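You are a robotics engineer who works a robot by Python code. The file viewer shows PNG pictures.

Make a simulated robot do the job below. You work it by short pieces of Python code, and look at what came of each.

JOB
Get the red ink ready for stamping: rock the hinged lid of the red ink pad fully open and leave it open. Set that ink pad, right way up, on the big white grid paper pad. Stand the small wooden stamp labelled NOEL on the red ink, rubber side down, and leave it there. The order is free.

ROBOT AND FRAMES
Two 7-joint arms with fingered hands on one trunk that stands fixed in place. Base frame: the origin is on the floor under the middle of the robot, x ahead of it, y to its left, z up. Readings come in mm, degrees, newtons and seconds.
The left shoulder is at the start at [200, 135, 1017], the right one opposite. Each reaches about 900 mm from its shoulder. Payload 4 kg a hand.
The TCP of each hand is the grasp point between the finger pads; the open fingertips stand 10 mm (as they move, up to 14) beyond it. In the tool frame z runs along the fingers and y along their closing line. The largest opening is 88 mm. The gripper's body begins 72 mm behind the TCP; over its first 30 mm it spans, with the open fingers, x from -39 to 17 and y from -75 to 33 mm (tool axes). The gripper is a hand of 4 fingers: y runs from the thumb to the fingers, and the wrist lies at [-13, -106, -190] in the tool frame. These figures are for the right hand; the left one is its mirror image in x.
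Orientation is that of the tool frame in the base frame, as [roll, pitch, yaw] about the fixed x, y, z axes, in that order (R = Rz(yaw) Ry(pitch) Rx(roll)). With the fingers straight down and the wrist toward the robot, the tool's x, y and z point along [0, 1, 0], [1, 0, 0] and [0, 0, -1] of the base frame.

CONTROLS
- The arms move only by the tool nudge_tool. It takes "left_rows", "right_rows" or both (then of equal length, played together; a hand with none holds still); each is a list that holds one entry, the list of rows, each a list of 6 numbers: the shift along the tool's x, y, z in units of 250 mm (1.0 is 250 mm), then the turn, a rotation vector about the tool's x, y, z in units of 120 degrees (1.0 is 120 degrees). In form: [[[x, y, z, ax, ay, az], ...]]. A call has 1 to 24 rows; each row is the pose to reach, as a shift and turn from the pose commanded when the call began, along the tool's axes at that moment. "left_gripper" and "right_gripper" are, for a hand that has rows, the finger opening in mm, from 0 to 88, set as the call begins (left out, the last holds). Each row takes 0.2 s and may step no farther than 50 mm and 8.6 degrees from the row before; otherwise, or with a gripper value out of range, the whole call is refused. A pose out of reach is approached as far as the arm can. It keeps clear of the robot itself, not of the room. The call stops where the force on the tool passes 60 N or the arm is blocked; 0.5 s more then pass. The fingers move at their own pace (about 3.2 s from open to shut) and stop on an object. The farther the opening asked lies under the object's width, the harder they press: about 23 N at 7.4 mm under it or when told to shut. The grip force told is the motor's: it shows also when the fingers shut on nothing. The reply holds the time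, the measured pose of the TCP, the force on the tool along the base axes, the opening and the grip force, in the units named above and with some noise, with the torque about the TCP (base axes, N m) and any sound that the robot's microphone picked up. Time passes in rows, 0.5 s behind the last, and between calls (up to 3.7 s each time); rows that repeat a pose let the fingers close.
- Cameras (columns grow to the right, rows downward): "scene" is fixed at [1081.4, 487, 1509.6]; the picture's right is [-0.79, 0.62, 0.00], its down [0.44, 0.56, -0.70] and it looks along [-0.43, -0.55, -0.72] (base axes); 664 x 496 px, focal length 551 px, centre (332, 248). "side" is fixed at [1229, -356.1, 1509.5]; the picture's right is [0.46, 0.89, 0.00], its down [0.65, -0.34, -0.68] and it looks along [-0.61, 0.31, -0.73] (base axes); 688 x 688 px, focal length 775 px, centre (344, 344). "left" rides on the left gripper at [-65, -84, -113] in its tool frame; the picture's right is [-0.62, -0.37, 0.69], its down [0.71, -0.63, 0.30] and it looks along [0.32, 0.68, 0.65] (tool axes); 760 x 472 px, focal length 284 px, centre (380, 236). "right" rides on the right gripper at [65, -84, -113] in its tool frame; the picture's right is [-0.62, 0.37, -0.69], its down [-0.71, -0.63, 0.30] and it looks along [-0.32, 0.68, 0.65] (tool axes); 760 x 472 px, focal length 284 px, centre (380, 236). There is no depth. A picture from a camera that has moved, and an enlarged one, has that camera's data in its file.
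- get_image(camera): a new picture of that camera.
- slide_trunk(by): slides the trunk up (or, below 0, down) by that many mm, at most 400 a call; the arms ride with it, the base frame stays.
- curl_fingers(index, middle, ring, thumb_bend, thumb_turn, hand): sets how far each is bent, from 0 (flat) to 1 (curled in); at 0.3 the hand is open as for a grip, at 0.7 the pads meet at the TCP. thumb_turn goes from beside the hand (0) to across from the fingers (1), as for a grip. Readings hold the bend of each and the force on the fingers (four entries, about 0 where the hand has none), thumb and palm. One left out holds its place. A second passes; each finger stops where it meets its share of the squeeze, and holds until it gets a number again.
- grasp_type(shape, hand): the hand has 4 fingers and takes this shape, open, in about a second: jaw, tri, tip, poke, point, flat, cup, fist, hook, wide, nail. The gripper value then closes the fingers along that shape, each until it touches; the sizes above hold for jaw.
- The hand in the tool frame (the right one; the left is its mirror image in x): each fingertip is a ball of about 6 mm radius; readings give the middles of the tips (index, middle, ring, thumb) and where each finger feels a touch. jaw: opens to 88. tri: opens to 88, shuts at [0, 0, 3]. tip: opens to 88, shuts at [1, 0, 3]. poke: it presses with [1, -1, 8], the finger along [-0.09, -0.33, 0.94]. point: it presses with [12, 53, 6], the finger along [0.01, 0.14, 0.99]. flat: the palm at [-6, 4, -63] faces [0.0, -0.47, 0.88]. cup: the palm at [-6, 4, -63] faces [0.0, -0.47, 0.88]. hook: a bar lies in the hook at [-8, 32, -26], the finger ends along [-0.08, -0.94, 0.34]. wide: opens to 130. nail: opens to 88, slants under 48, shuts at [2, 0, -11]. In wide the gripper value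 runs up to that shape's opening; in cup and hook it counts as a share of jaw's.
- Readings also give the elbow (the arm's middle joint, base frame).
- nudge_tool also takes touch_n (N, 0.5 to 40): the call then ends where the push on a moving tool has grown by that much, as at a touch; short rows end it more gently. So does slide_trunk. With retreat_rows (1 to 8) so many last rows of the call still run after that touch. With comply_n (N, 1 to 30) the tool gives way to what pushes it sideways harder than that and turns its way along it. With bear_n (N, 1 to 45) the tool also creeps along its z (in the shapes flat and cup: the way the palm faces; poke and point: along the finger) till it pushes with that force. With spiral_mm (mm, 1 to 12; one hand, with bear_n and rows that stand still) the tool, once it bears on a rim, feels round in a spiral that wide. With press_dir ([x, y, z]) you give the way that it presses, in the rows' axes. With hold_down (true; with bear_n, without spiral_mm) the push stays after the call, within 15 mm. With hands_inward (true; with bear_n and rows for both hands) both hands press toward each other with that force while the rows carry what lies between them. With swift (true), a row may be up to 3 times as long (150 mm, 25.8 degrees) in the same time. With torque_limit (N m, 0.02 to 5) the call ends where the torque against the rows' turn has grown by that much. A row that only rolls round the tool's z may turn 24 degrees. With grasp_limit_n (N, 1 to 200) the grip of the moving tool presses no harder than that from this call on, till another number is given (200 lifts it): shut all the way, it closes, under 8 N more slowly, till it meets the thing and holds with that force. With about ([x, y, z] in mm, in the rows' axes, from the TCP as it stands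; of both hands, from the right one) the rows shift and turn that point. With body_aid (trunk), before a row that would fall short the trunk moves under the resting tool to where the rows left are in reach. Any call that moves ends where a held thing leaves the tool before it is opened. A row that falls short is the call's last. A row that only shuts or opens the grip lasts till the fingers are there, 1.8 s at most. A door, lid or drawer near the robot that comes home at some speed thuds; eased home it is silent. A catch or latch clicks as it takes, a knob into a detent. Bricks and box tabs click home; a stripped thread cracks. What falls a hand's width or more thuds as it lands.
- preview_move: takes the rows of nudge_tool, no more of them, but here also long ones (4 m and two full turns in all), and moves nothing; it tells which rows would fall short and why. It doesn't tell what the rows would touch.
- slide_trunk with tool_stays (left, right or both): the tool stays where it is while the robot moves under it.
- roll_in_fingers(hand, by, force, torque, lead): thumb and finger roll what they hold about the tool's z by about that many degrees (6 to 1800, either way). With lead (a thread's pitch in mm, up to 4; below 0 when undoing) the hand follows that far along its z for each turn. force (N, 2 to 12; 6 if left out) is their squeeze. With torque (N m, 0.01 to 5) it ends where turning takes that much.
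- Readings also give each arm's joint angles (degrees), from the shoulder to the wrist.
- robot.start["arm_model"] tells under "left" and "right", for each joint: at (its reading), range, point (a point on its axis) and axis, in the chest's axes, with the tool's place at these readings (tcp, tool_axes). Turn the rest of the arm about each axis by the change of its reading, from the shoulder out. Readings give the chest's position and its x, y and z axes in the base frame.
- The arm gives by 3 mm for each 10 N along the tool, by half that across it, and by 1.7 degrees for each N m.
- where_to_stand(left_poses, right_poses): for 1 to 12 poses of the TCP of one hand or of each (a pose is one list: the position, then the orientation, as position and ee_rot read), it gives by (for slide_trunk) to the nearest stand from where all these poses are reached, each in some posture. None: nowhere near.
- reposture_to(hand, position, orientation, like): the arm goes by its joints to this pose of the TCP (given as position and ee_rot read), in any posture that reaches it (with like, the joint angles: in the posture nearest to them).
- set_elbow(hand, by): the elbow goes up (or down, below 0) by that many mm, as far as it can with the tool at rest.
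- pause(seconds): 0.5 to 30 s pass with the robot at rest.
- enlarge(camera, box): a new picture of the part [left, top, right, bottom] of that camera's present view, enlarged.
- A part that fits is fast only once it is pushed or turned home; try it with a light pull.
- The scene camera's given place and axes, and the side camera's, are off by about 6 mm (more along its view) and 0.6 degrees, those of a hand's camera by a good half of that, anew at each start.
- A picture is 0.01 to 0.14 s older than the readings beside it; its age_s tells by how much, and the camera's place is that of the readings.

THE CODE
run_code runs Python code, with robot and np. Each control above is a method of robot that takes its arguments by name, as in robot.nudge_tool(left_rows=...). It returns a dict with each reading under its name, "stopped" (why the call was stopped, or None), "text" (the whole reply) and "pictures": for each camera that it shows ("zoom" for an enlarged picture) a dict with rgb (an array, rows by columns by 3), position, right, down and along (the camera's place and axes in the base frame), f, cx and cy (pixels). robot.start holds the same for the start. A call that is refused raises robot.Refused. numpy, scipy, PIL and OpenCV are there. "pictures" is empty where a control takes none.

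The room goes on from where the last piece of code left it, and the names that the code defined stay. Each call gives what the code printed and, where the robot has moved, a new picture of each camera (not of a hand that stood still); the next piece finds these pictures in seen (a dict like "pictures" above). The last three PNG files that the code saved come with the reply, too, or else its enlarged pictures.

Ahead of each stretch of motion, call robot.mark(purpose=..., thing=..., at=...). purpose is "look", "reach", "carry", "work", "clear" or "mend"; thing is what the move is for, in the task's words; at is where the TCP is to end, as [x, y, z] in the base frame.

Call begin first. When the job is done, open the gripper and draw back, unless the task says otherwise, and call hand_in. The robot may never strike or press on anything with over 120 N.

Request:
begin()

```text
The code runs in /workdir/runs/start0.
clock: 0.0
left_position: [547.2, 62.2, 1038.2]
left_ee_rot: [-179.8, 0.0, 90.0]
left_ft_force: [0.2, -0.7, -0.2]
left_ft_torque: [0.01, 0.01, 0.01]
left_gripper_width: 87.7
left_gripper_force: 0.1
left_shape: jaw
left_bend: [0.3, 0.3, 0.3, 0.3, 0.97]
left_finger forces: [0.0, 0.0, 0.0, 0.1, 0.0, 0.1]
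left_fingertips: [[-4.9, 48.3, 1.5], [9.3, 50.0, 3.8], [23.1, 50.1, 0.1], [0.1, -50.5, 1.2]]
left_joint angles: [4.0, -12.3, 15.7, 136.1, -12.1, 20.0, 22.5]
left_elbow: [155.7, 123.5, 1378.1]
right_position: [533.4, -321.0, 1017.4]
right_ee_rot: [-179.9, 0.0, 89.9]
right_ft_force: [-0.3, -0.5, 0.5]
right_ft_torque: [0.01, 0.0, -0.02]
right_gripper_width: 87.6
right_gripper_force: 0.0
right_shape: jaw
right_bend: [0.3, 0.3, 0.3, 0.3, 0.97]
right_finger forces: [0.1, 0.0, 0.1, 0.0, 0.0, 0.1]
right_fingertips: [[5.4, 49.0, 1.6], [-8.4, 49.3, 2.7], [-23.3, 49.7, 0.1], [0.4, -49.8, 0.7]]
right_joint angles: [32.9, -1.7, -8.1, 130.1, 48.4, 31.5, -78.8]
right_elbow: [222.5, -151.3, 1375.6]
trunk travel left (down, up): [-472.0, 298.0]
chest position: [200.0, -1.3, 1015.3]
chest axes: [[1.0, -0.0002, -0.001], [0.0002, 1.0, 0.0002], [0.001, -0.0002, 1.0]]
at 0 s; pictures: scene, right, left, side
```

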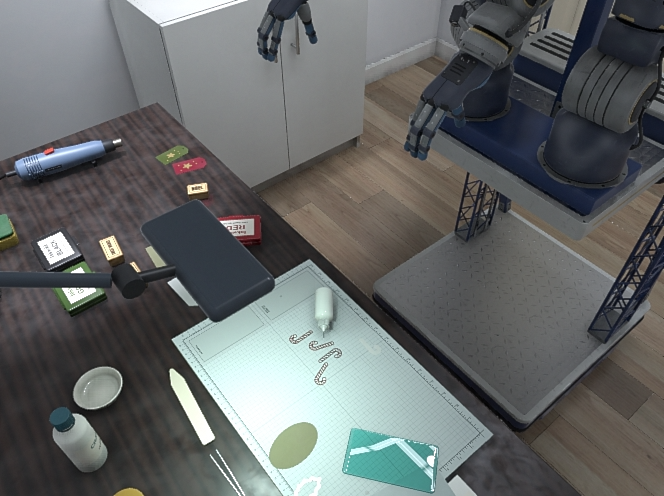

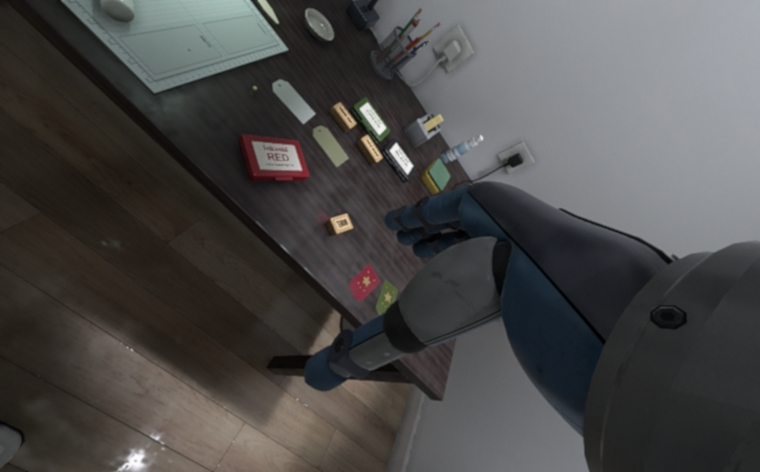

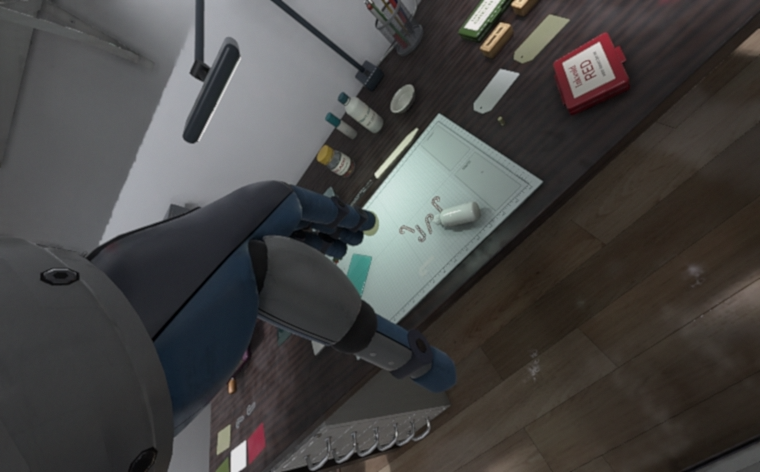

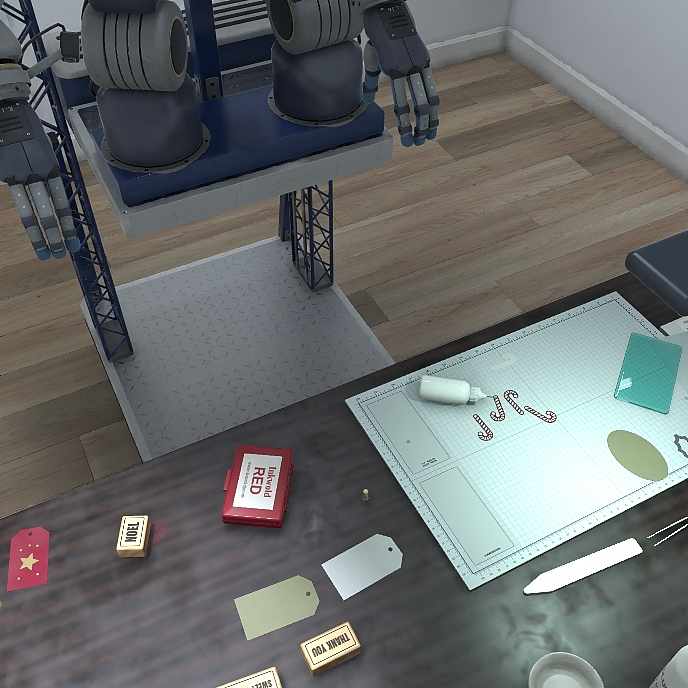

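```python
import numpy as np, json
from PIL import Image
s=robot.start
print({k:(v if k not in('pictures','text') else None) for k,v in s.items()})
for c,p in s['pictures'].items():
    print(c,{k:v for k,v in p.items() if k!='rgb'})
z1=robot.enlarge(camera='side',box=[200,425,320,545])
z2=robot.enlarge(camera='right',box=[225,115,325,195])
z3=robot.enlarge(camera='left',box=[535,20,655,125])
```

```text
{'stopped': None, 'text': None, 'clock': 0.0, 'left_position': [547.2, 62.2, 1038.2], 'left_ee_rot': [-179.8, 0.0, 90.0], 'left_ft_force': [0.2, -0.7, -0.2], 'left_ft_torque': [0.01, 0.01, 0.01], 'left_gripper_width': 87.7, 'left_gripper_force': 0.1, 'left_shape': 'jaw', 'left_bend': [0.3, 0.3, 0.3, 0.3, 0.97], 'left_finger forces': [0.0, 0.0, 0.0, 0.1, 0.0, 0.1], 'left_fingertips': [[-4.9, 48.3, 1.5], [9.3, 50.0, 3.8], [23.1, 50.1, 0.1], [0.1, -50.5, 1.2]], 'left_joint angles': [4.0, -12.3, 15.7, 136.1, -12.1, 20.0, 22.5], 'left_elbow': [155.7, 123.5, 1378.1], 'right_position': [533.4, -321.0, 1017.4], 'right_ee_rot': [-179.9, 0.0, 89.9], 'right_ft_force': [-0.3, -0.5, 0.5], 'right_ft_torque': [0.01, 0.0, -0.02], 'right_gripper_width': 87.6, 'right_gripper_force': 0.0, 'right_shape': 'jaw', 'right_bend': [0.3, 0.3, 0.3, 0.3, 0.97], 'right_finger forces': [0.1, 0.0, 0.1, 0.0, 0.0, 0.1], 'right_fingertips': [[5.4, 49.0, 1.6], [-8.4, 49.3, 2.7], [-23.3, 49.7, 0.1], [0.4, -49.8, 0.7]], 'right_joint angles': [32.9, -1.7, -8.1, 130.1, 48.4, 31.5, -78.8], 'right_elbow': [222.5, -151.3, 1375.6], 'trunk travel left (down, up)': [-472.0, 298.0], 'chest position': [200.0, -1.3, 1015.3], 'chest axes': [[1.0, -0.0002, -0.001], [0.0002, 1.0, 0.0002], [0.001, -0.0002, 1.0]], 'pictures': None, 'arm_model': {'left': {'at': [4.0, -12.34, 15.69, 136.05, -12.15, 19.98, 22.51], 'range': [[-124.0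, 124.0], [-84.0, 118.0], [-147.0, 147.0], [2.0, 147.0], [-164.0, 164.0], [-115.0, 115.0], [-172.0, 172.0]], 'point': [[-0.9, 135.1, -149.5], [-1.1, 135.2, 0.5], [-24.2, 133.6, 106.1], [-42.8, 122.3, 360.1], [60.8, 103.1, 333.5], [238.7, 74.6, 211.8], [280.9, 74.6, 155.9]], 'axis': [[-0.001, 0.0002, 1.0], [-0.0698, 0.9976, -0.0002], [0.2142, 0.0148, -0.9767], [0.1963, 0.9788, 0.0578], [-0.8182, 0.1311, 0.5598], [0.3057, 0.9238, 0.2305], [-0.6026, 0.0003, 0.798]], 'slides': [False, False, False, False, False, False, False], 'tcp': [344.8, 61.9, 22.1], 'tool_axes': [[0.0002, 1.0, -0.0002], [1.0, -0.0002, 0.001], [0.001, -0.0002, -1.0]]}, 'right': {'at': [32.94, -1.74, -8.14, 130.05, 48.42, 31.5, -78.79], 'range': [[-124.0, 124.0], [-84.0, 118.0], [-147.0, 147.0], [2.0, 147.0], [-164.0, 164.0], [-115.0, 115.0], [-172.0, 172.0]], 'point': [[-0.9, -134.9, -149.5], [-1.1, -134.8, 0.5], [-3.9, -133.0, 108.6], [17.3, -153.1, 361.9], [95.2, -220.8, 327.6], [224.2, -332.4, 192.9], [266.4, -332.5, 137.0]], 'axis': [[0.001, -0.0002, -1.0], [0.5437, 0.8393, 0.0004], [-0.0265, 0.0167, 0.9995], [0.657, 0.7539, 0.0049], [0.5938, -0.5134, -0.6195], [0.7835, 0.1938, 0.5904], [0.602, -0.0011, -0.7985]], 'slides': [False, False, False, False, False, False, False], 'tcp': [330.2, -320.0, 3.1], 'tool_axes': [[0.0012, 1.0, -0.0005], [1.0, -0.0012, 0.0002], [0.0002, -0.0005, -1.0]]}}}
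scene {'position': array([1081.4,  487. , 1509.6]), 'right': array([-0.786 ,  0.6183,  0.    ]), 'down': array([ 0.4441,  0.5646, -0.6956]), 'along': array([-0.4301, -0.5468, -0.7184]), 'f': 551.2, 'cx': 332.0, 'cy': 248.0, 'age_s': 0.087}
right {'position': array([ 447.4, -255.3, 1130.7]), 'right': array([ 0.369 , -0.6205,  0.692 ]), 'down': array([-0.6314, -0.7137, -0.3032]), 'along': array([ 0.6821, -0.325 , -0.6551]), 'f': 283.6, 'cx': 380.0, 'cy': 236.0, 'age_s': 0.044}
left {'position': array([ 463.5,   -3.3, 1150. ]), 'right': array([-0.3695, -0.6198, -0.6923]), 'down': array([-0.6295,  0.715 , -0.3042]), 'along': array([ 0.6836,  0.3234, -0.6544]), 'f': 283.6, 'cx': 380.0, 'cy': 236.0, 'age_s': 0.04}
side {'position': array([1229. , -356.1, 1509.5]), 'right': array([0.458, 0.889, 0.   ]), 'down': array([ 0.6511, -0.3355, -0.6808]), 'along': array([-0.6052,  0.3118, -0.7325]), 'f': 774.7, 'cx': 344.0, 'cy': 344.0, 'age_s': 0.125}
at 0 s; pictures: 002_zoom.png, 003_zoom.png, 004_zoom.png
```

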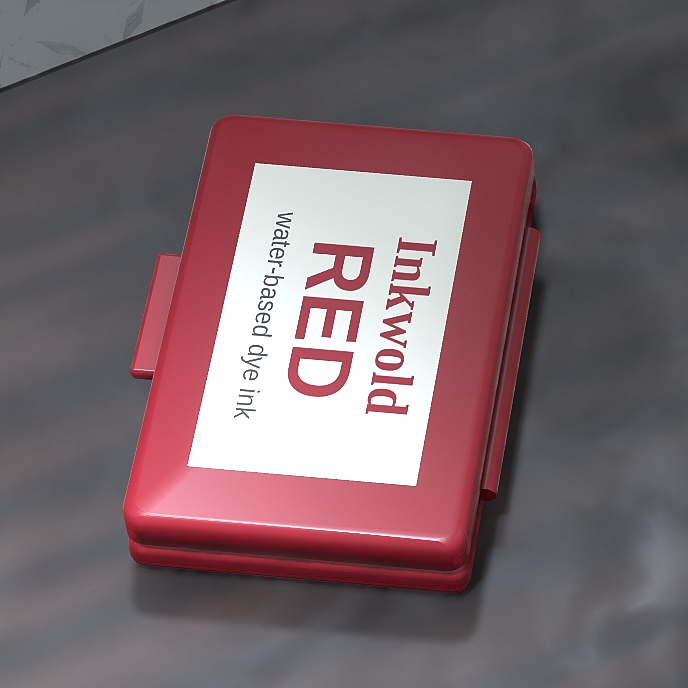

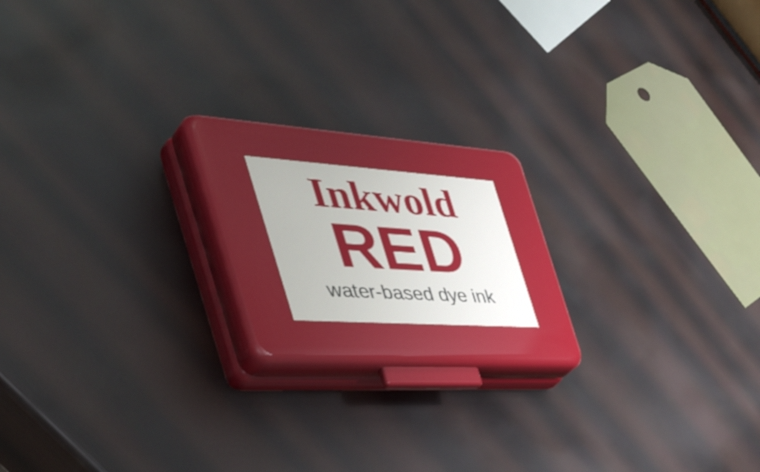

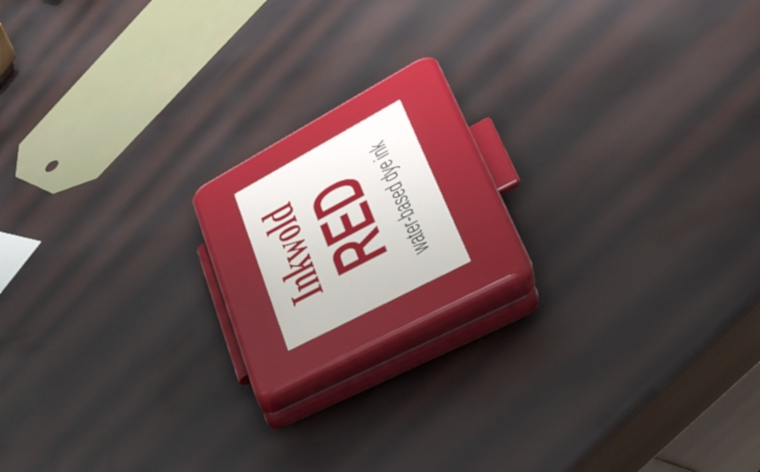

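```python
def cam(z): 
    return z['pictures'][list(z['pictures'].keys())[0]]
def ray(p,u,v):
    d=np.array(p['along'])+np.array(p['right'])*(u-p['cx'])/p['f']+np.array(p['down'])*(v-p['cy'])/p['f']
    return np.array(p['position'],float), d/np.linalg.norm(d)
def tri(obs):
    A=np.zeros((3,3));b=np.zeros(3);R=[]
    for p,u,v in obs:
        o,d=ray(p,u,v);M=np.eye(3)-np.outer(d,d);A+=M;b+=M@o;R.append((o,M))
    x=np.linalg.solve(A,b)
    return x,[float(np.round(np.linalg.norm(M@(x-o)),1)) for o,M in R]
def onz(p,u,v,z):
    o,d=ray(p,u,v);return o+d*(z-o[2])/d[2]
def proj(p,X):
    d=np.array(X)-p['position'];w=d@p['along']
    return np.array([p['cx']+p['f']*(d@p['right'])/w,p['cy']+p['f']*(d@p['down'])/w])
np.set_printoptions(precision=1,suppress=True)
P1,P2,P3=cam(z1),cam(z2),cam(z3)
for p in (P1,P2,P3): print({k:v for k,v in p.items() if k!='rgb'})
# label corners: TL (of text), TR, BR, BL
lab={'TL':[(471,181),(244,155),(288,351)],'TR':[(417,487),(495,181),(235,194)],'BR':[(187,466),(540,328),(400,99)],'BL':[(255,163),(294,321),(472,262)]}
for k,v in lab.items():
    print(k,tri([(P1,*v[0]),(P2,*v[1]),(P3,*v[2])]),tri([(P2,*v[1]),(P3,*v[2])]))
z4=robot.enlarge(camera='side',box=[95,495,175,575])
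z5=robot.enlarge(camera='right',box=[305,200,375,245])
z6=robot.enlarge(camera='scene',box=[165,165,285,255])
```

```text
{'position': array([1229. , -356.1, 1509.5]), 'right': array([0.5, 0.9, 0. ]), 'down': array([ 0.7, -0.3, -0.7]), 'along': array([-0.6,  0.3, -0.7]), 'f': 4441.4, 'cx': 825.6, 'cy': -464.4, 'age_s': 0.125}
{'position': array([ 447.4, -255.3, 1130.7]), 'right': array([ 0.4, -0.6,  0.7]), 'down': array([-0.6, -0.7, -0.3]), 'along': array([ 0.7, -0.3, -0.7]), 'f': 1673.3, 'cx': 999.5, 'cy': 713.9, 'age_s': 0.044}
{'position': array([ 463.5,   -3.3, 1150. ]), 'right': array([-0.4, -0.6, -0.7]), 'down': array([-0.6,  0.7, -0.3]), 'along': array([ 0.7,  0.3, -0.7]), 'f': 1274.9, 'cx': -586.5, 'cy': 971.0, 'age_s': 0.04}
TL (array([ 745.6, -179.3,  773.3]), [6.8, 3.8, 3.3]) (array([ 746. , -175.6,  774. ]), [0.4, 0.4])
TR (array([ 804.8, -217.2,  773.5]), [6.5, 3.7, 3.1]) (array([ 804.9, -213.8,  774.3]), [0.8, 0.8])
BR (array([ 781. , -254.2,  773.2]), [6.5, 3.6, 3.1]) (array([ 781.3, -250.7,  773.8]), [0.4, 0.4])
BL (array([ 721.9, -216.3,  772.6]), [6.5, 3.6, 3.1]) (array([ 722.3, -212.8,  773.2]), [0.4, 0.4])
at 0 s; pictures: 005_zoom.png, 006_zoom.png, 007_zoom.png
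```

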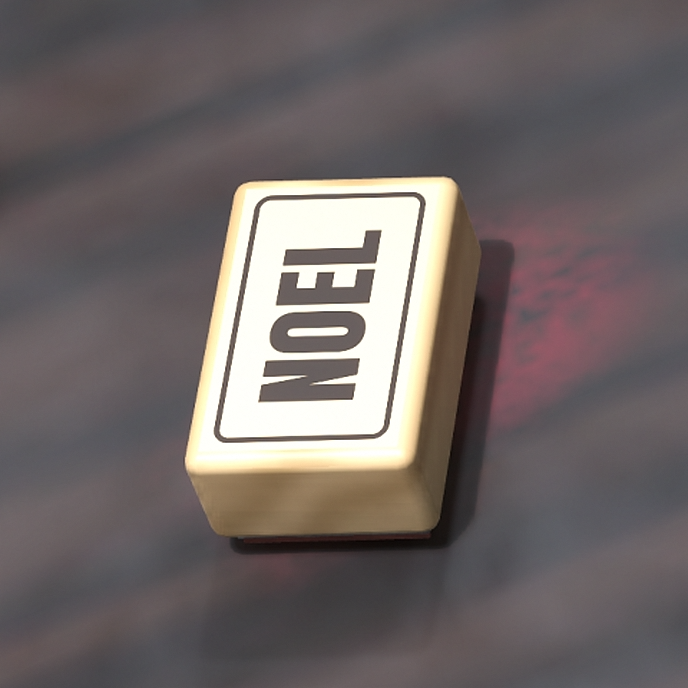

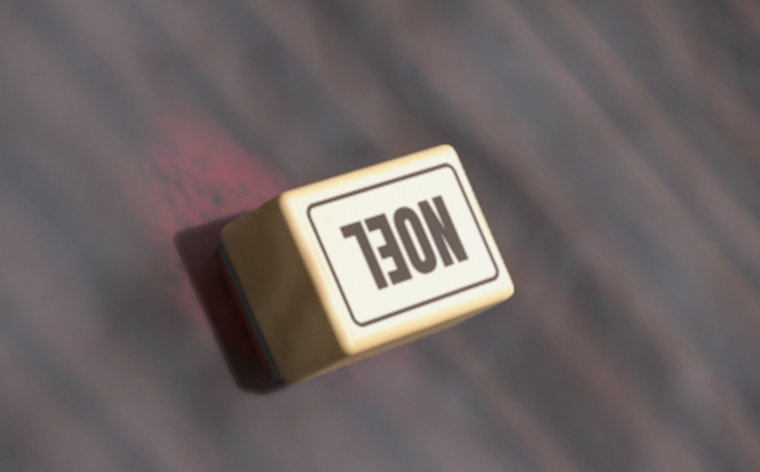

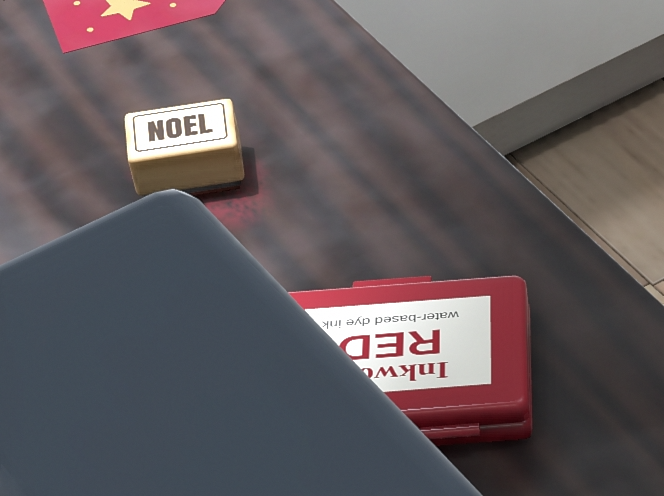

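```python
P4,P5,P6=cam(z4),cam(z5),cam(z6)
z7=robot.enlarge(camera='side',box=[300,360,570,630])
z8=robot.enlarge(camera='right',box=[90,0,370,175])
z9=robot.enlarge(camera='left',box=[350,50,610,250])
P7,P8,P9=cam(z7),cam(z8),cam(z9)
```

```text
at 0 s; pictures: 008_zoom.png, 009_zoom.png, 010_zoom.png
```

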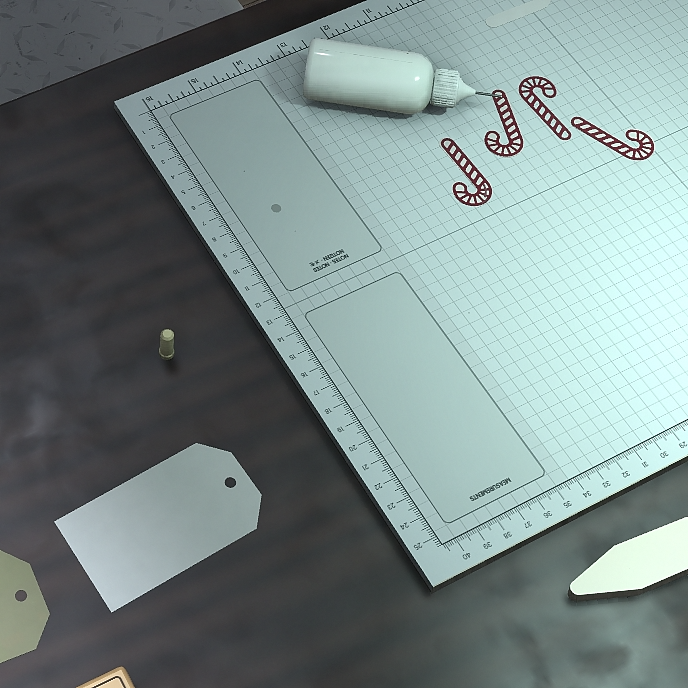

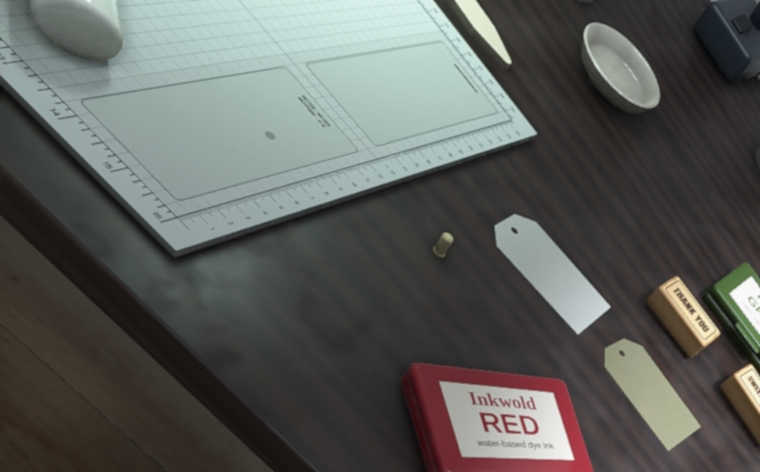

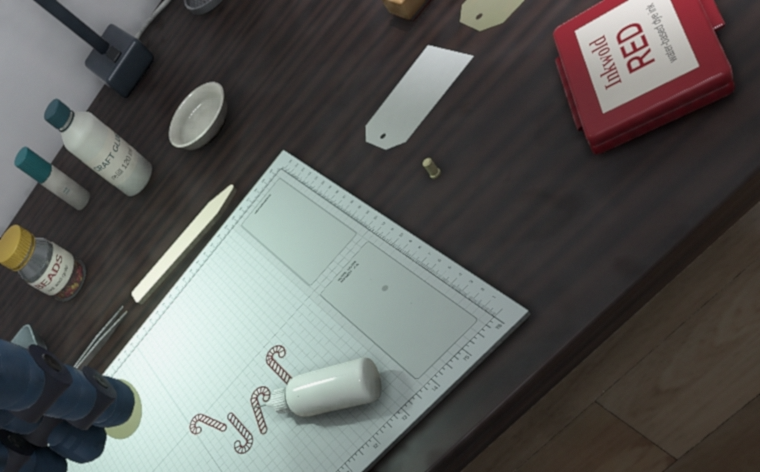

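```python
S=s['pictures']
pts={
'gridNR':[(P7,114,101),(P8,176,251),(P9,529,311),(S['scene'],309.5,260)],
'gridFR':[(P7,434,587),(P8,537,133),(P9,283,150),(S['scene'],171.5,338)],
'dot':[(P7,276,208.5),(P8,270,135),(P9,385,288)],
'hole1':[(P7,230.5,482.5),(P8,514.5,230),(P9,383,136)],
'hole2':[(P7,21,595.5),(P8,622,353.5),(P9,479,16),(P2,643,94),(P3,52.5,166)],
'tagc1':[(P7,54,522),(P8,578,333),(P9,474,56)],
'tagc2':[(P7,112,611.5),(P8,610,307),(P9,428,45)],
'pin':[(P7,167,334),(P8,447,236),(P9,427,161)],
'stampTL':[(P4,214,441),(P5,449,162),(P6,133,116)],
'stampTR':[(P4,256,196),(P5,357,327),(P6,223,103)],
'stampBR':[(P4,426,192),(P5,305,206),(P6,228,136)],
'stampBL':[(P4,386,438),(P5,449,162),(P6,136,152)],
}
pts['stampTL']=[(P4,214,441),(P5,500,277),(P6,133,116)]
for k,v in lab.items(): pts['lab'+k]=[(P1,*v[0]),(P2,*v[1]),(P3,*v[2])]
pts['labTL'].append((P6,492,384)); pts['labBL'].append((P6,490,296))
for k,v in pts.items():
    print(k,tri(v), tri(v[1:3]))
z10=robot.enlarge(camera='scene',box=[0,160,360,430])
z11=robot.enlarge(camera='left',box=[140,0,420,175])
z12=robot.enlarge(camera='side',box=[488,200,688,400])
P10,P11,P12=cam(z10),cam(z11),cam(z12)
```

```text
gridNR (array([692.2, -74.9, 765.6]), [7.0, 2.5, 5.8, 5.5]) (array([695.2, -69.8, 761. ]), [0.3, 0.3])
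gridFR (array([970.5, -74.5, 766.2]), [8.1, 4.2, 5.5, 5.7]) (array([972.7, -69.4, 764.7]), [0.9, 0.9])
dot (array([785.1, -35. , 761.3]), [6.8, 3.7, 3.4]) (array([785.3, -31.7, 762.7]), [0.4, 0.4])
hole1 (array([ 894.9, -120.9,  755.9]), [7.0, 4.1, 3.2]) (array([ 894.3, -117.4,  757.8]), [0.8, 0.8])
hole2 (array([ 900.6, -219.1,  755.8]), [8.3, 2.5, 1.8, 2.8, 1.8]) (array([ 900.1, -216.8,  756.9]), [0.5, 0.5])
tagc1 (array([ 877.6, -194.4,  755.6]), [7.1, 4.6, 3.0]) (array([ 875.9, -190.4,  758.2]), [1.0, 1.0])
tagc2 (array([ 923. , -191.1,  755.9]), [6.9, 4.0, 3.1]) (array([ 922.2, -187.5,  757.6]), [0.5, 0.5])
pin (array([ 827.1, -115. ,  770.8]), [7.0, 4.2, 3.0]) (array([ 825.9, -111.5,  773.3]), [0.2, 0.2])
stampTL (array([ 773.1, -378.4,  784.5]), [5.2, 7.2, 5.5]) (array([ 770.3, -373.3,  789.5]), [4.8, 4.8])
stampTR (array([ 743.1, -364.2,  784.7]), [5.3, 7.3, 5.4]) (array([ 740.5, -359.1,  790. ]), [4.7, 4.7])
stampBR (array([ 751.6, -345.5,  785.1]), [5.7, 7.1, 5.7]) (array([ 748.7, -340.6,  790.7]), [4.6, 4.6])
stampBL (array([ 781.8, -359.8,  784.2]), [5.4, 7.2, 5.3]) (array([ 779. , -354.8,  789.3]), [4.6, 4.6])
labTL (array([ 743.1, -180.4,  778.3]), [7.3, 3.8, 6.3, 6.7]) (array([ 746. , -175.6,  774. ]), [0.4, 0.4])
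labTR (array([ 804.8, -217.2,  773.5]), [6.5, 3.7, 3.1]) (array([ 804.9, -213.8,  774.3]), [0.8, 0.8])
labBR (array([ 781. , -254.2,  773.2]), [6.5, 3.6, 3.1]) (array([ 781.3, -250.7,  773.8]), [0.4, 0.4])
labBL (array([ 719.7, -217.3,  778. ]), [6.8, 4.0, 6.5, 7.3]) (array([ 722.3, -212.8,  773.2]), [0.4, 0.4])
at 0 s; pictures: 011_zoom.png, 012_zoom.png, 013_zoom.png
```

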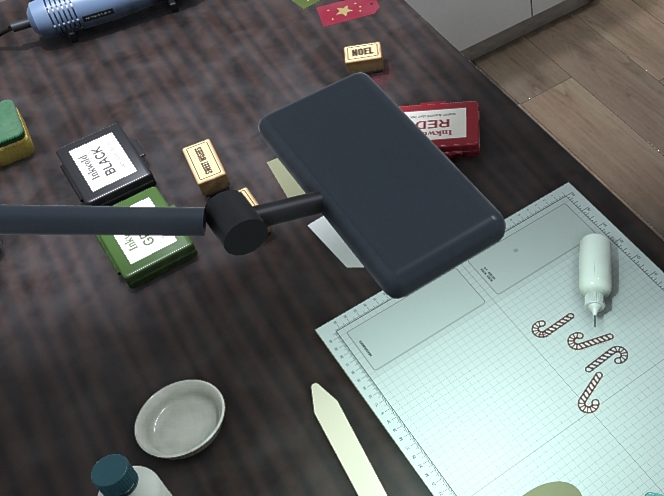

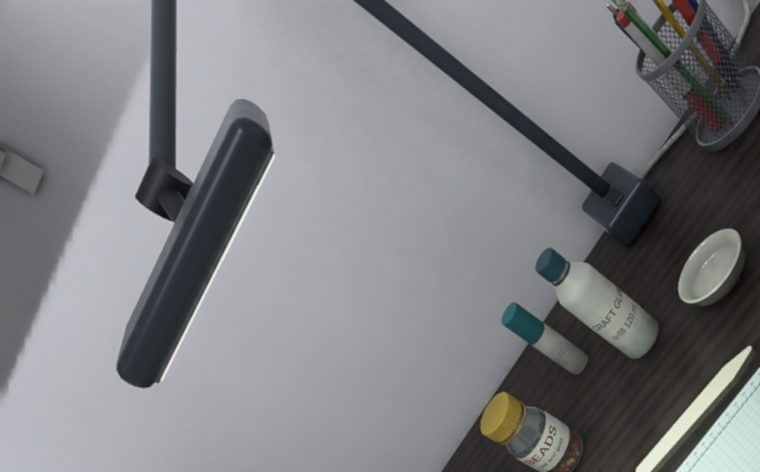

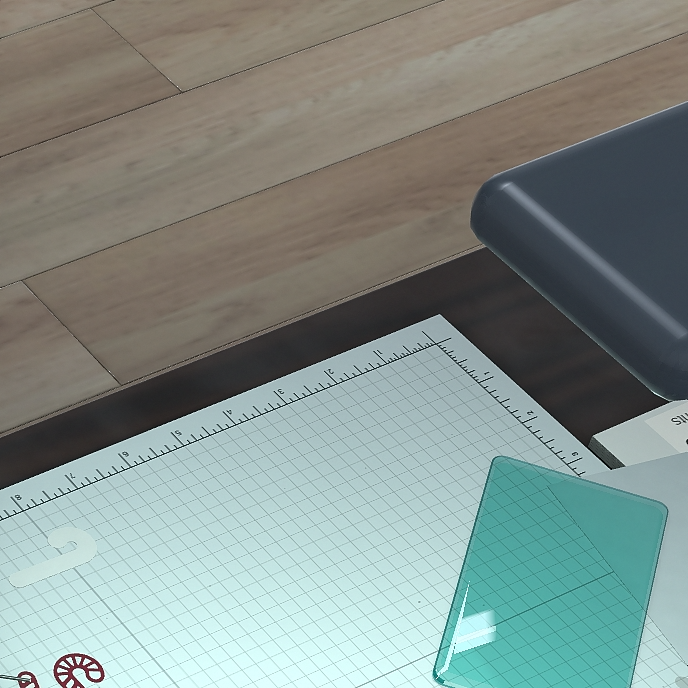

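```python
from scipy.optimize import least_squares
from scipy.spatial.transform import Rotation as Rot
def which(p):
    for c in S:
        if np.linalg.norm(np.array(p['position'])-S[c]['position'])<3: return c
pts['gridNR'][3]=(P10,569.5,183)
pts['gridFR'][3]=(P10,315.5,329)
pts['dot'].append((P10,515.5,250))
pts['gridNL']=[(P12,440,314),(S['scene'],493.5,434.5)]
cams=['side','scene','left','right']
names=list(pts)
def corr(p,c6):
    R=Rot.from_rotvec(np.radians(c6[3:])).as_matrix()
    q=dict(p);q['position']=np.array(p['position'])+c6[:3]
    for k in('right','down','along'): q[k]=R@np.array(p[k])
    return q
def res(x):
    C=x[:24].reshape(4,6);X=x[24:].reshape(-1,3);r=[]
    for i,c in enumerate(cams):
        sc=1 if i<2 else .55
        r+=list(C[i,:3]/(4*sc));r+=list(C[i,3:]/(.4*sc))
    for j,n in enumerate(names):
        for p,u,v in pts[n]:
            q=corr(p,C[cams.index(which(p))])
            r+=list((proj(q,X[j])-[u,v])/(1.5 if 'stamp' not in n else 4))
    g=lambda n:X[names.index(n)]
    for grp in (['gridNR','gridFR','dot','gridNL'],['hole1','hole2','tagc1','tagc2'],['labTL','labTR','labBR','labBL'],['stampTL','stampTR','stampBR','stampBL']):
        zs=np.array([g(n)[2] for n in grp]);r+=list((zs-zs.mean())/.2)
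    return np.array(r)
x0=np.r_[np.zeros(24),np.concatenate([tri(pts[n])[0] for n in names])]
sol=least_squares(res,x0)
C=sol.x[:24].reshape(4,6);X=sol.x[24:].reshape(-1,3)
np.set_printoptions(precision=2)
print(C,sol.cost)
for n,x in zip(names,X):print(n,x)
CC=dict(zip(cams,C))
def K(p,c=None): return corr(p,CC[c or which(p)])
print('lamp',tri([(K(P10),357,76),(K(P11),243,122),(K(P12),497,182)]))
print('lamp',tri([(K(P10),500,220),(K(P11),120,368)]))
print('lamp joint',tri([(K(P10),236,222),(K(P11),165,190)]))
```

```text
[[-0.47  4.33 -0.93  0.36 -0.02  0.08]
 [ 3.01  1.03 -0.92  0.38 -0.45 -0.34]
 [-0.85 -1.43  0.36 -0.08  0.09  0.06]
 [ 0.08 -0.19  0.2  -0.14  0.23 -0.1 ]] 9.757286185414646
gridNR [693.63 -71.62 761.3 ]
gridFR [973.31 -71.06 761.36]
dot [784.54 -33.5  761.33]
hole1 [ 893.97 -119.28  755.78]
hole2 [ 898.9  -218.65  755.76]
tagc1 [ 876.35 -192.75  755.77]
tagc2 [ 921.64 -189.37  755.78]
pin [ 826.26 -113.4   770.76]
stampTL [ 773.69 -374.22  778.47]
stampTR [ 743.58 -360.08  778.49]
stampBR [ 752.5  -341.32  778.51]
stampBL [ 782.64 -355.6   778.46]
labTL [ 744.44 -177.54  773.73]
labTR [ 803.47 -215.42  773.8 ]
labBR [ 779.54 -252.26  773.76]
labBL [ 720.72 -214.45  773.64]
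gridNL [692.61 360.36 761.35]
lamp (array([ 925.48,   56.4 , 1121.49]), [1.7, 1.0, 2.0])
lamp (array([ 924.44,  196.31, 1121.79]), [0.9, 0.9])
lamp joint (array([1029.53,  127.31, 1132.78]), [0.4, 0.4])
at 0 s; pictures: none, as the robot has not moved
```

```python
G=dict(zip(names,X))
pc=(G['labTL']+G['labTR']+G['labBR']+G['labBL'])/4
u=(G['labTR']-G['labTL']+G['labBR']-G['labBL']);u[2]=0;u/=np.linalg.norm(u)
v=np.cross([0,0,1],u) # toward hinge
ZT=755.5
def loc(x): return np.array([(x-pc)@u,(x-pc)@v,x[2]-ZT])
print(pc,u,v,np.degrees(np.arctan2(u[1],u[0])))
k1,k2,k3,k6=K(P1),K(P2),K(P3),K(P6)
for n,o in {
 'tab outer top -u':[(k1,158,254),(k2,386,384),(k3,520,179),(k6,431,276)],
 'tab outer top +u':[(k1,131,371),(k2,482,385),(k3,490,117),(k6,353,281)],
 'tab inner top -u':[(k1,181,256),(k2,382,366),(k3,496,188)],
 'tab inner top +u':[(k1,155,372),(k2,477,367),(k3,469,127)],
 'hinge end +u':[(k1,488,494),(k3,202,248)],
 'hinge end -u':[(k1,533,233),(k3,245,380),(k6,479,430)],
 }.items():
    x,e=tri(o);print(n,loc(x),e)
import cv2
def draw(p,lines,fn,scale=1.5):
    im=cv2.resize(np.array(p['rgb']),None,fx=scale,fy=scale,interpolation=cv2.INTER_CUBIC)
    im=(255*(im/255.)**0.7).astype(np.uint8)
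    for L,col in lines:
        q=np.array([proj(p,x) for x in L])*scale
        cv2.polylines(im,[np.round(q*16).astype(np.int32)],False,col,1,cv2.LINE_AA,4)
    Image.fromarray(im).save(fn)
def W(a,b,c): return np.array([pc[0],pc[1],ZT])+a*u+b*v+np.array([0,0,c])
def rect(a,b,z,b0=None): 
    b0=-b if b0 is None else b0
    return [W(-a,b0,z),W(a,b0,z),W(a,b,z),W(-a,b,z),W(-a,b0,z)]
lines=[(rect(48.5,34,18.2),(0,255,0)),(rect(48.5,34,0),(255,255,0)),(rect(48.5,34,9),(0,255,255))]
draw(k1,lines,'a.png');draw(k2,lines,'b.png');draw(k3,lines,'c.png')
```

```text
[ 762.04 -214.92  773.73] [ 0.84 -0.54  0.  ] [ 0.54  0.84 -0.  ] -32.71206492485794
tab outer top -u [-13.69 -37.46  15.34] [0.2, 0.6, 0.4, 0.1]
tab outer top +u [ 13.56 -37.54  15.31] [0.2, 0.3, 0.1, 0.3]
tab inner top -u [-13.34 -32.6   15.85] [0.3, 0.7, 0.6]
tab inner top +u [ 13.41 -32.7   15.71] [0.1, 0.2, 0.2]
hinge end +u [29.96 34.52  9.47] [0.1, 0.1]
hinge end -u [-29.85  34.56   9.18] [0.1, 0.0, 0.1]
at 0 s; pictures: a.png, b.png, c.png
```

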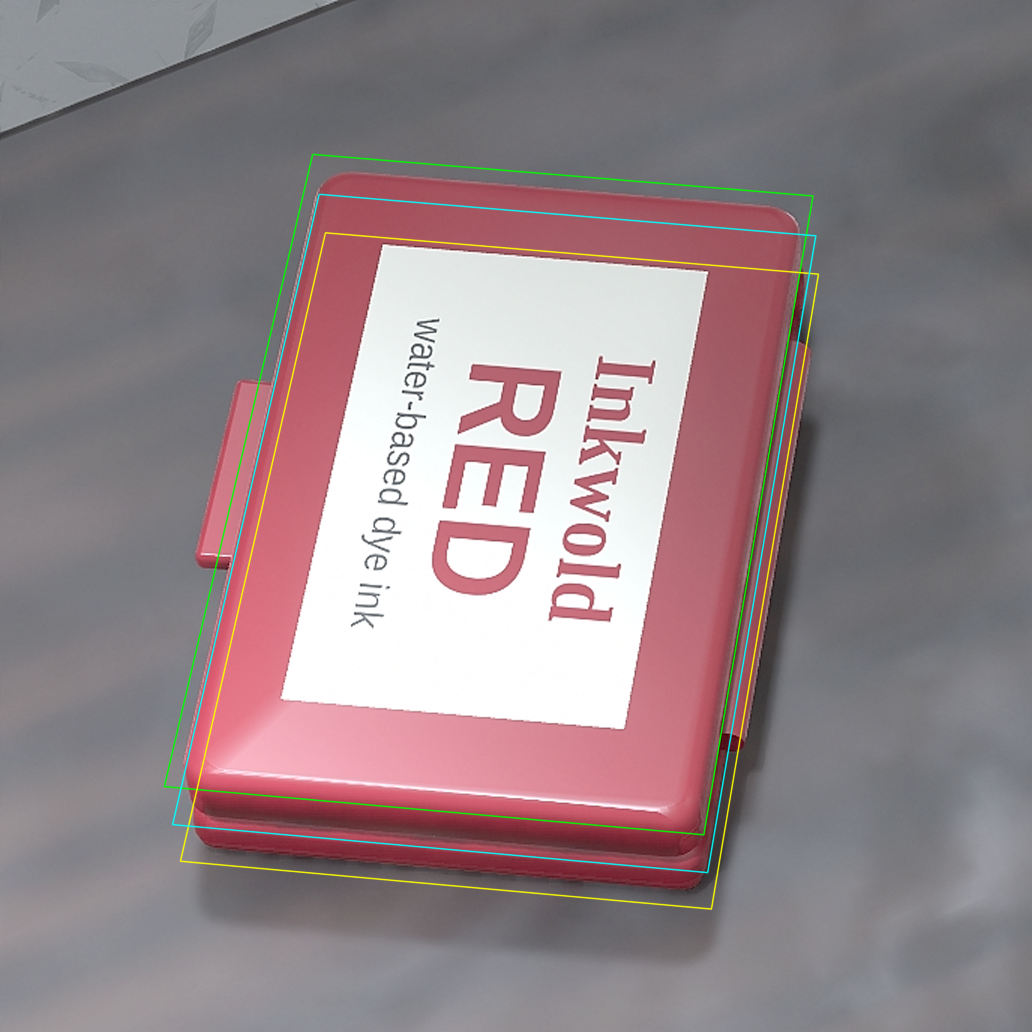

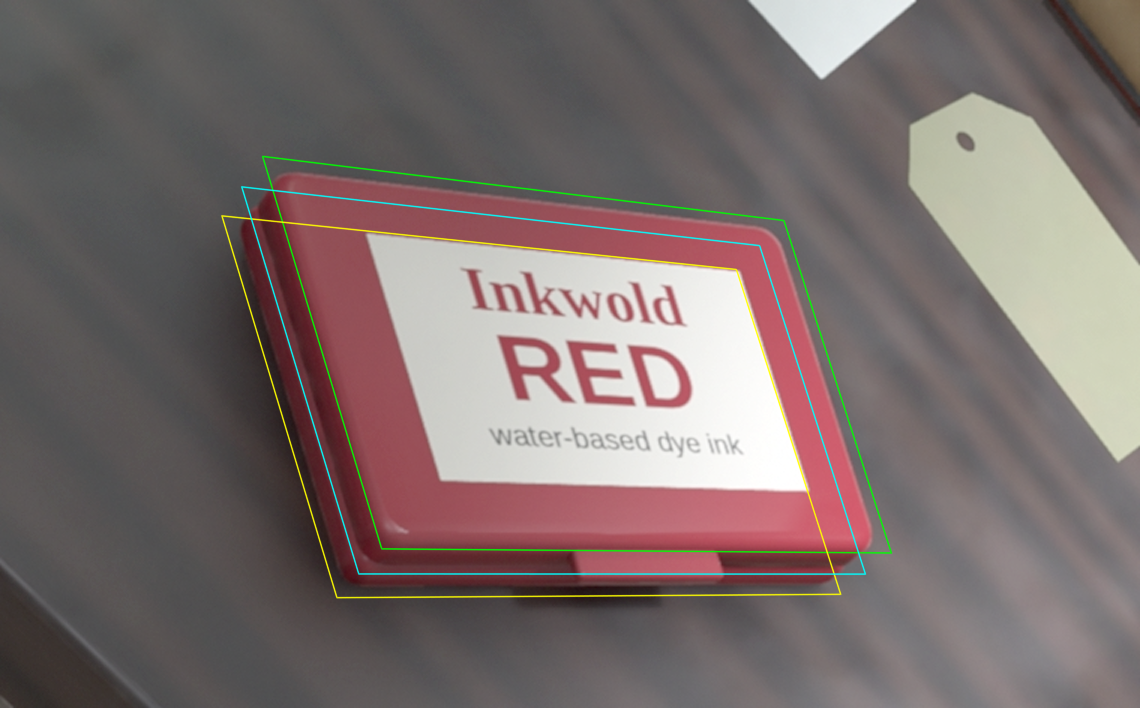

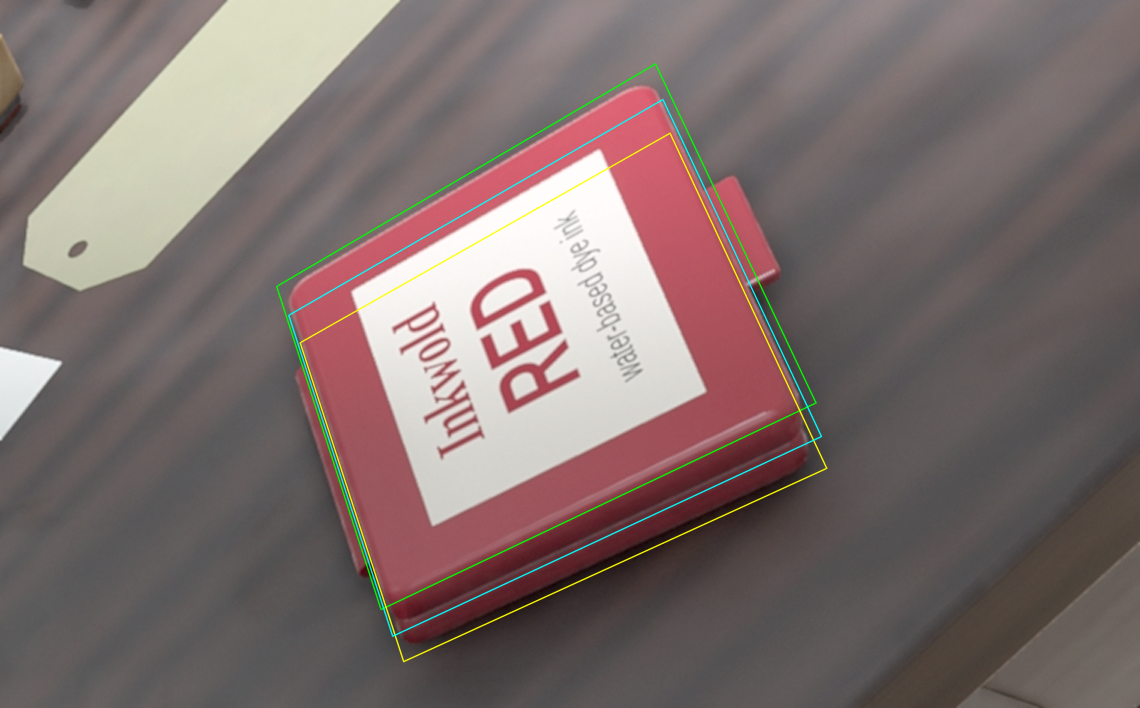

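```python
def bright(p,fn,g=0.6):
    im=(255*(np.array(p['rgb'])/255.)**g).astype(np.uint8);Image.fromarray(im).save(fn)
H1=cam(robot.enlarge(camera='scene',box=[380,0,600,170]))
H2=cam(robot.enlarge(camera='side',box=[320,0,480,160]))
H3=cam(robot.enlarge(camera='scene',box=[20,215,160,320]))
bright(H1,'a.png');bright(H2,'b.png');bright(H3,'c.png')
```

```text
at 0 s; pictures: a.png, b.png, c.png
```

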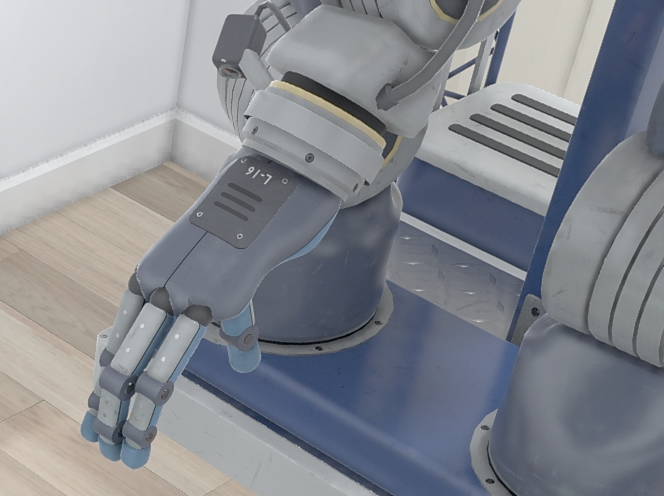

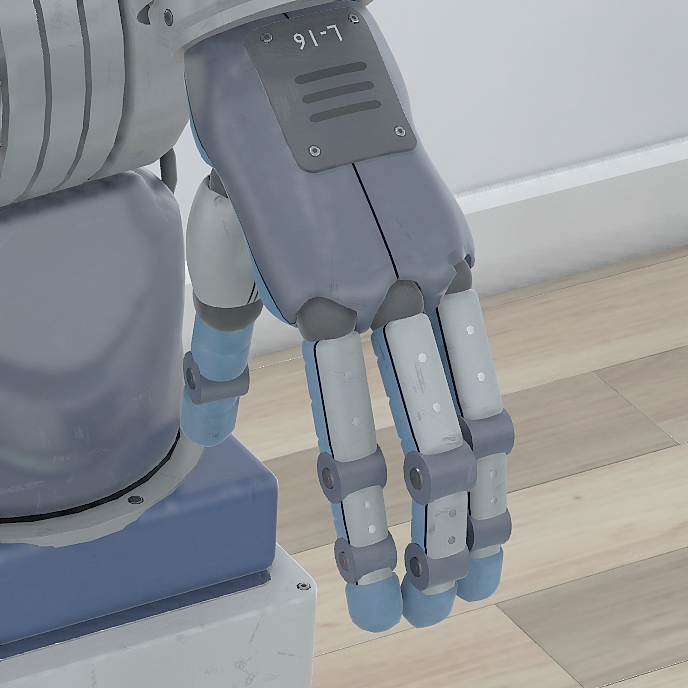

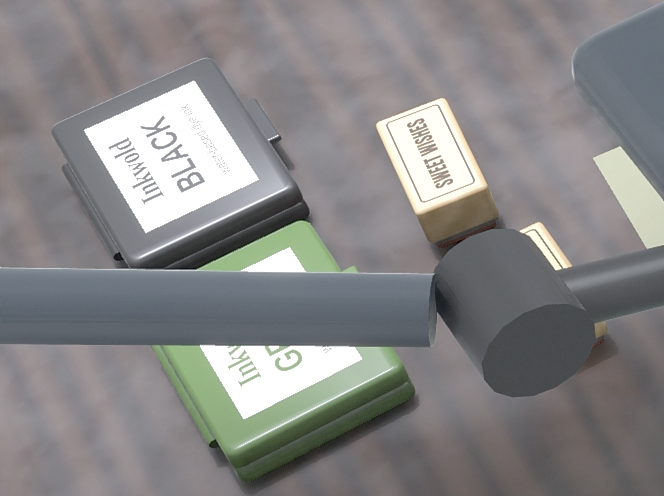

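```python
def Rm(e): return Rot.from_euler('xyz',e,degrees=True).as_matrix()
def tool(st,h): return np.array(st[h+'_position']),Rm(st[h+'_ee_rot'])
pl,Rl=tool(s,'left')
h1,h2=K(H1),K(H2)
for n,o in {
 'idx MCP':[(h1,138,283),(h2,328,322)],
 'mid MCP':[(h1,162,303),(h2,400,309)],
 'ring MCP':[(h1,196,314),(h2,450,283)],
 'mid PIP':[(h1,117,385),(h2,440,472)],
 'ring PIP':[(h1,154,388),(h2,482,437)],
 'mid DIP':[(h1,110,430),(h2,438,565)],
 'ring DIP':[(h1,139,433),(h2,481,528)],
 'idx tip':[(h1,92,430),(h2,375,607)],
 'mid tip':[(h1,112,448),(h2,428,603)],
 'ring tip':[(h1,135,455),(h2,477,578)],
 'thumb IP':[(h1,242,338),(h2,217,376)],
 'thumb tip':[(h1,245,358),(h2,209,420)],
 }.items():
    x,e=tri(o);print(n,Rl.T@(x-pl),e)
def circ(p,X,r):
    d=X-p['position'];d/=np.linalg.norm(d);a=np.cross(d,[0,0,1]);a/=np.linalg.norm(a);b=np.cross(d,a)
    return [X+r*(a*np.cos(t)+b*np.sin(t)) for t in np.linspace(0,2*np.pi,30)]
tipsL=[pl+Rl@np.array(t) for t in s['left_fingertips']]
H4=cam(robot.enlarge(camera='left',box=[200,160,520,420]))
h4=K(H4)
for p,fn in((h1,'a.png'),(h2,'b.png'),(h4,'c.png')):
    draw(p,[(circ(p,t,6),(255,0,0)) for t in tipsL],fn)
```

```text
idx MCP [-15.01  29.13 -69.64] [0.6, 0.6]
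mid MCP [  3.69  32.24 -69.75] [0.2, 0.2]
ring MCP [ 20.58  27.87 -70.58] [0.2, 0.2]
mid PIP [  4.24  56.02 -36.77] [0.6, 0.6]
ring PIP [ 20.16  48.93 -39.62] [0.3, 0.3]
mid DIP [  4.79  57.77 -11.87] [0.2, 0.2]
ring DIP [ 19.4   53.88 -16.53] [0.1, 0.1]
idx tip [-10.37  53.56  -1.41] [0.3, 0.3]
mid tip [ 4.67 54.73  0.53] [0.1, 0.1]
ring tip [19.04 54.4  -3.09] [0.6, 0.6]
thumb IP [ -4.49 -42.94 -16.54] [0.1, 0.1]
thumb tip [ -4.16 -47.74  -1.94] [0.7, 0.7]
at 0 s; pictures: a.png, b.png, c.png
```

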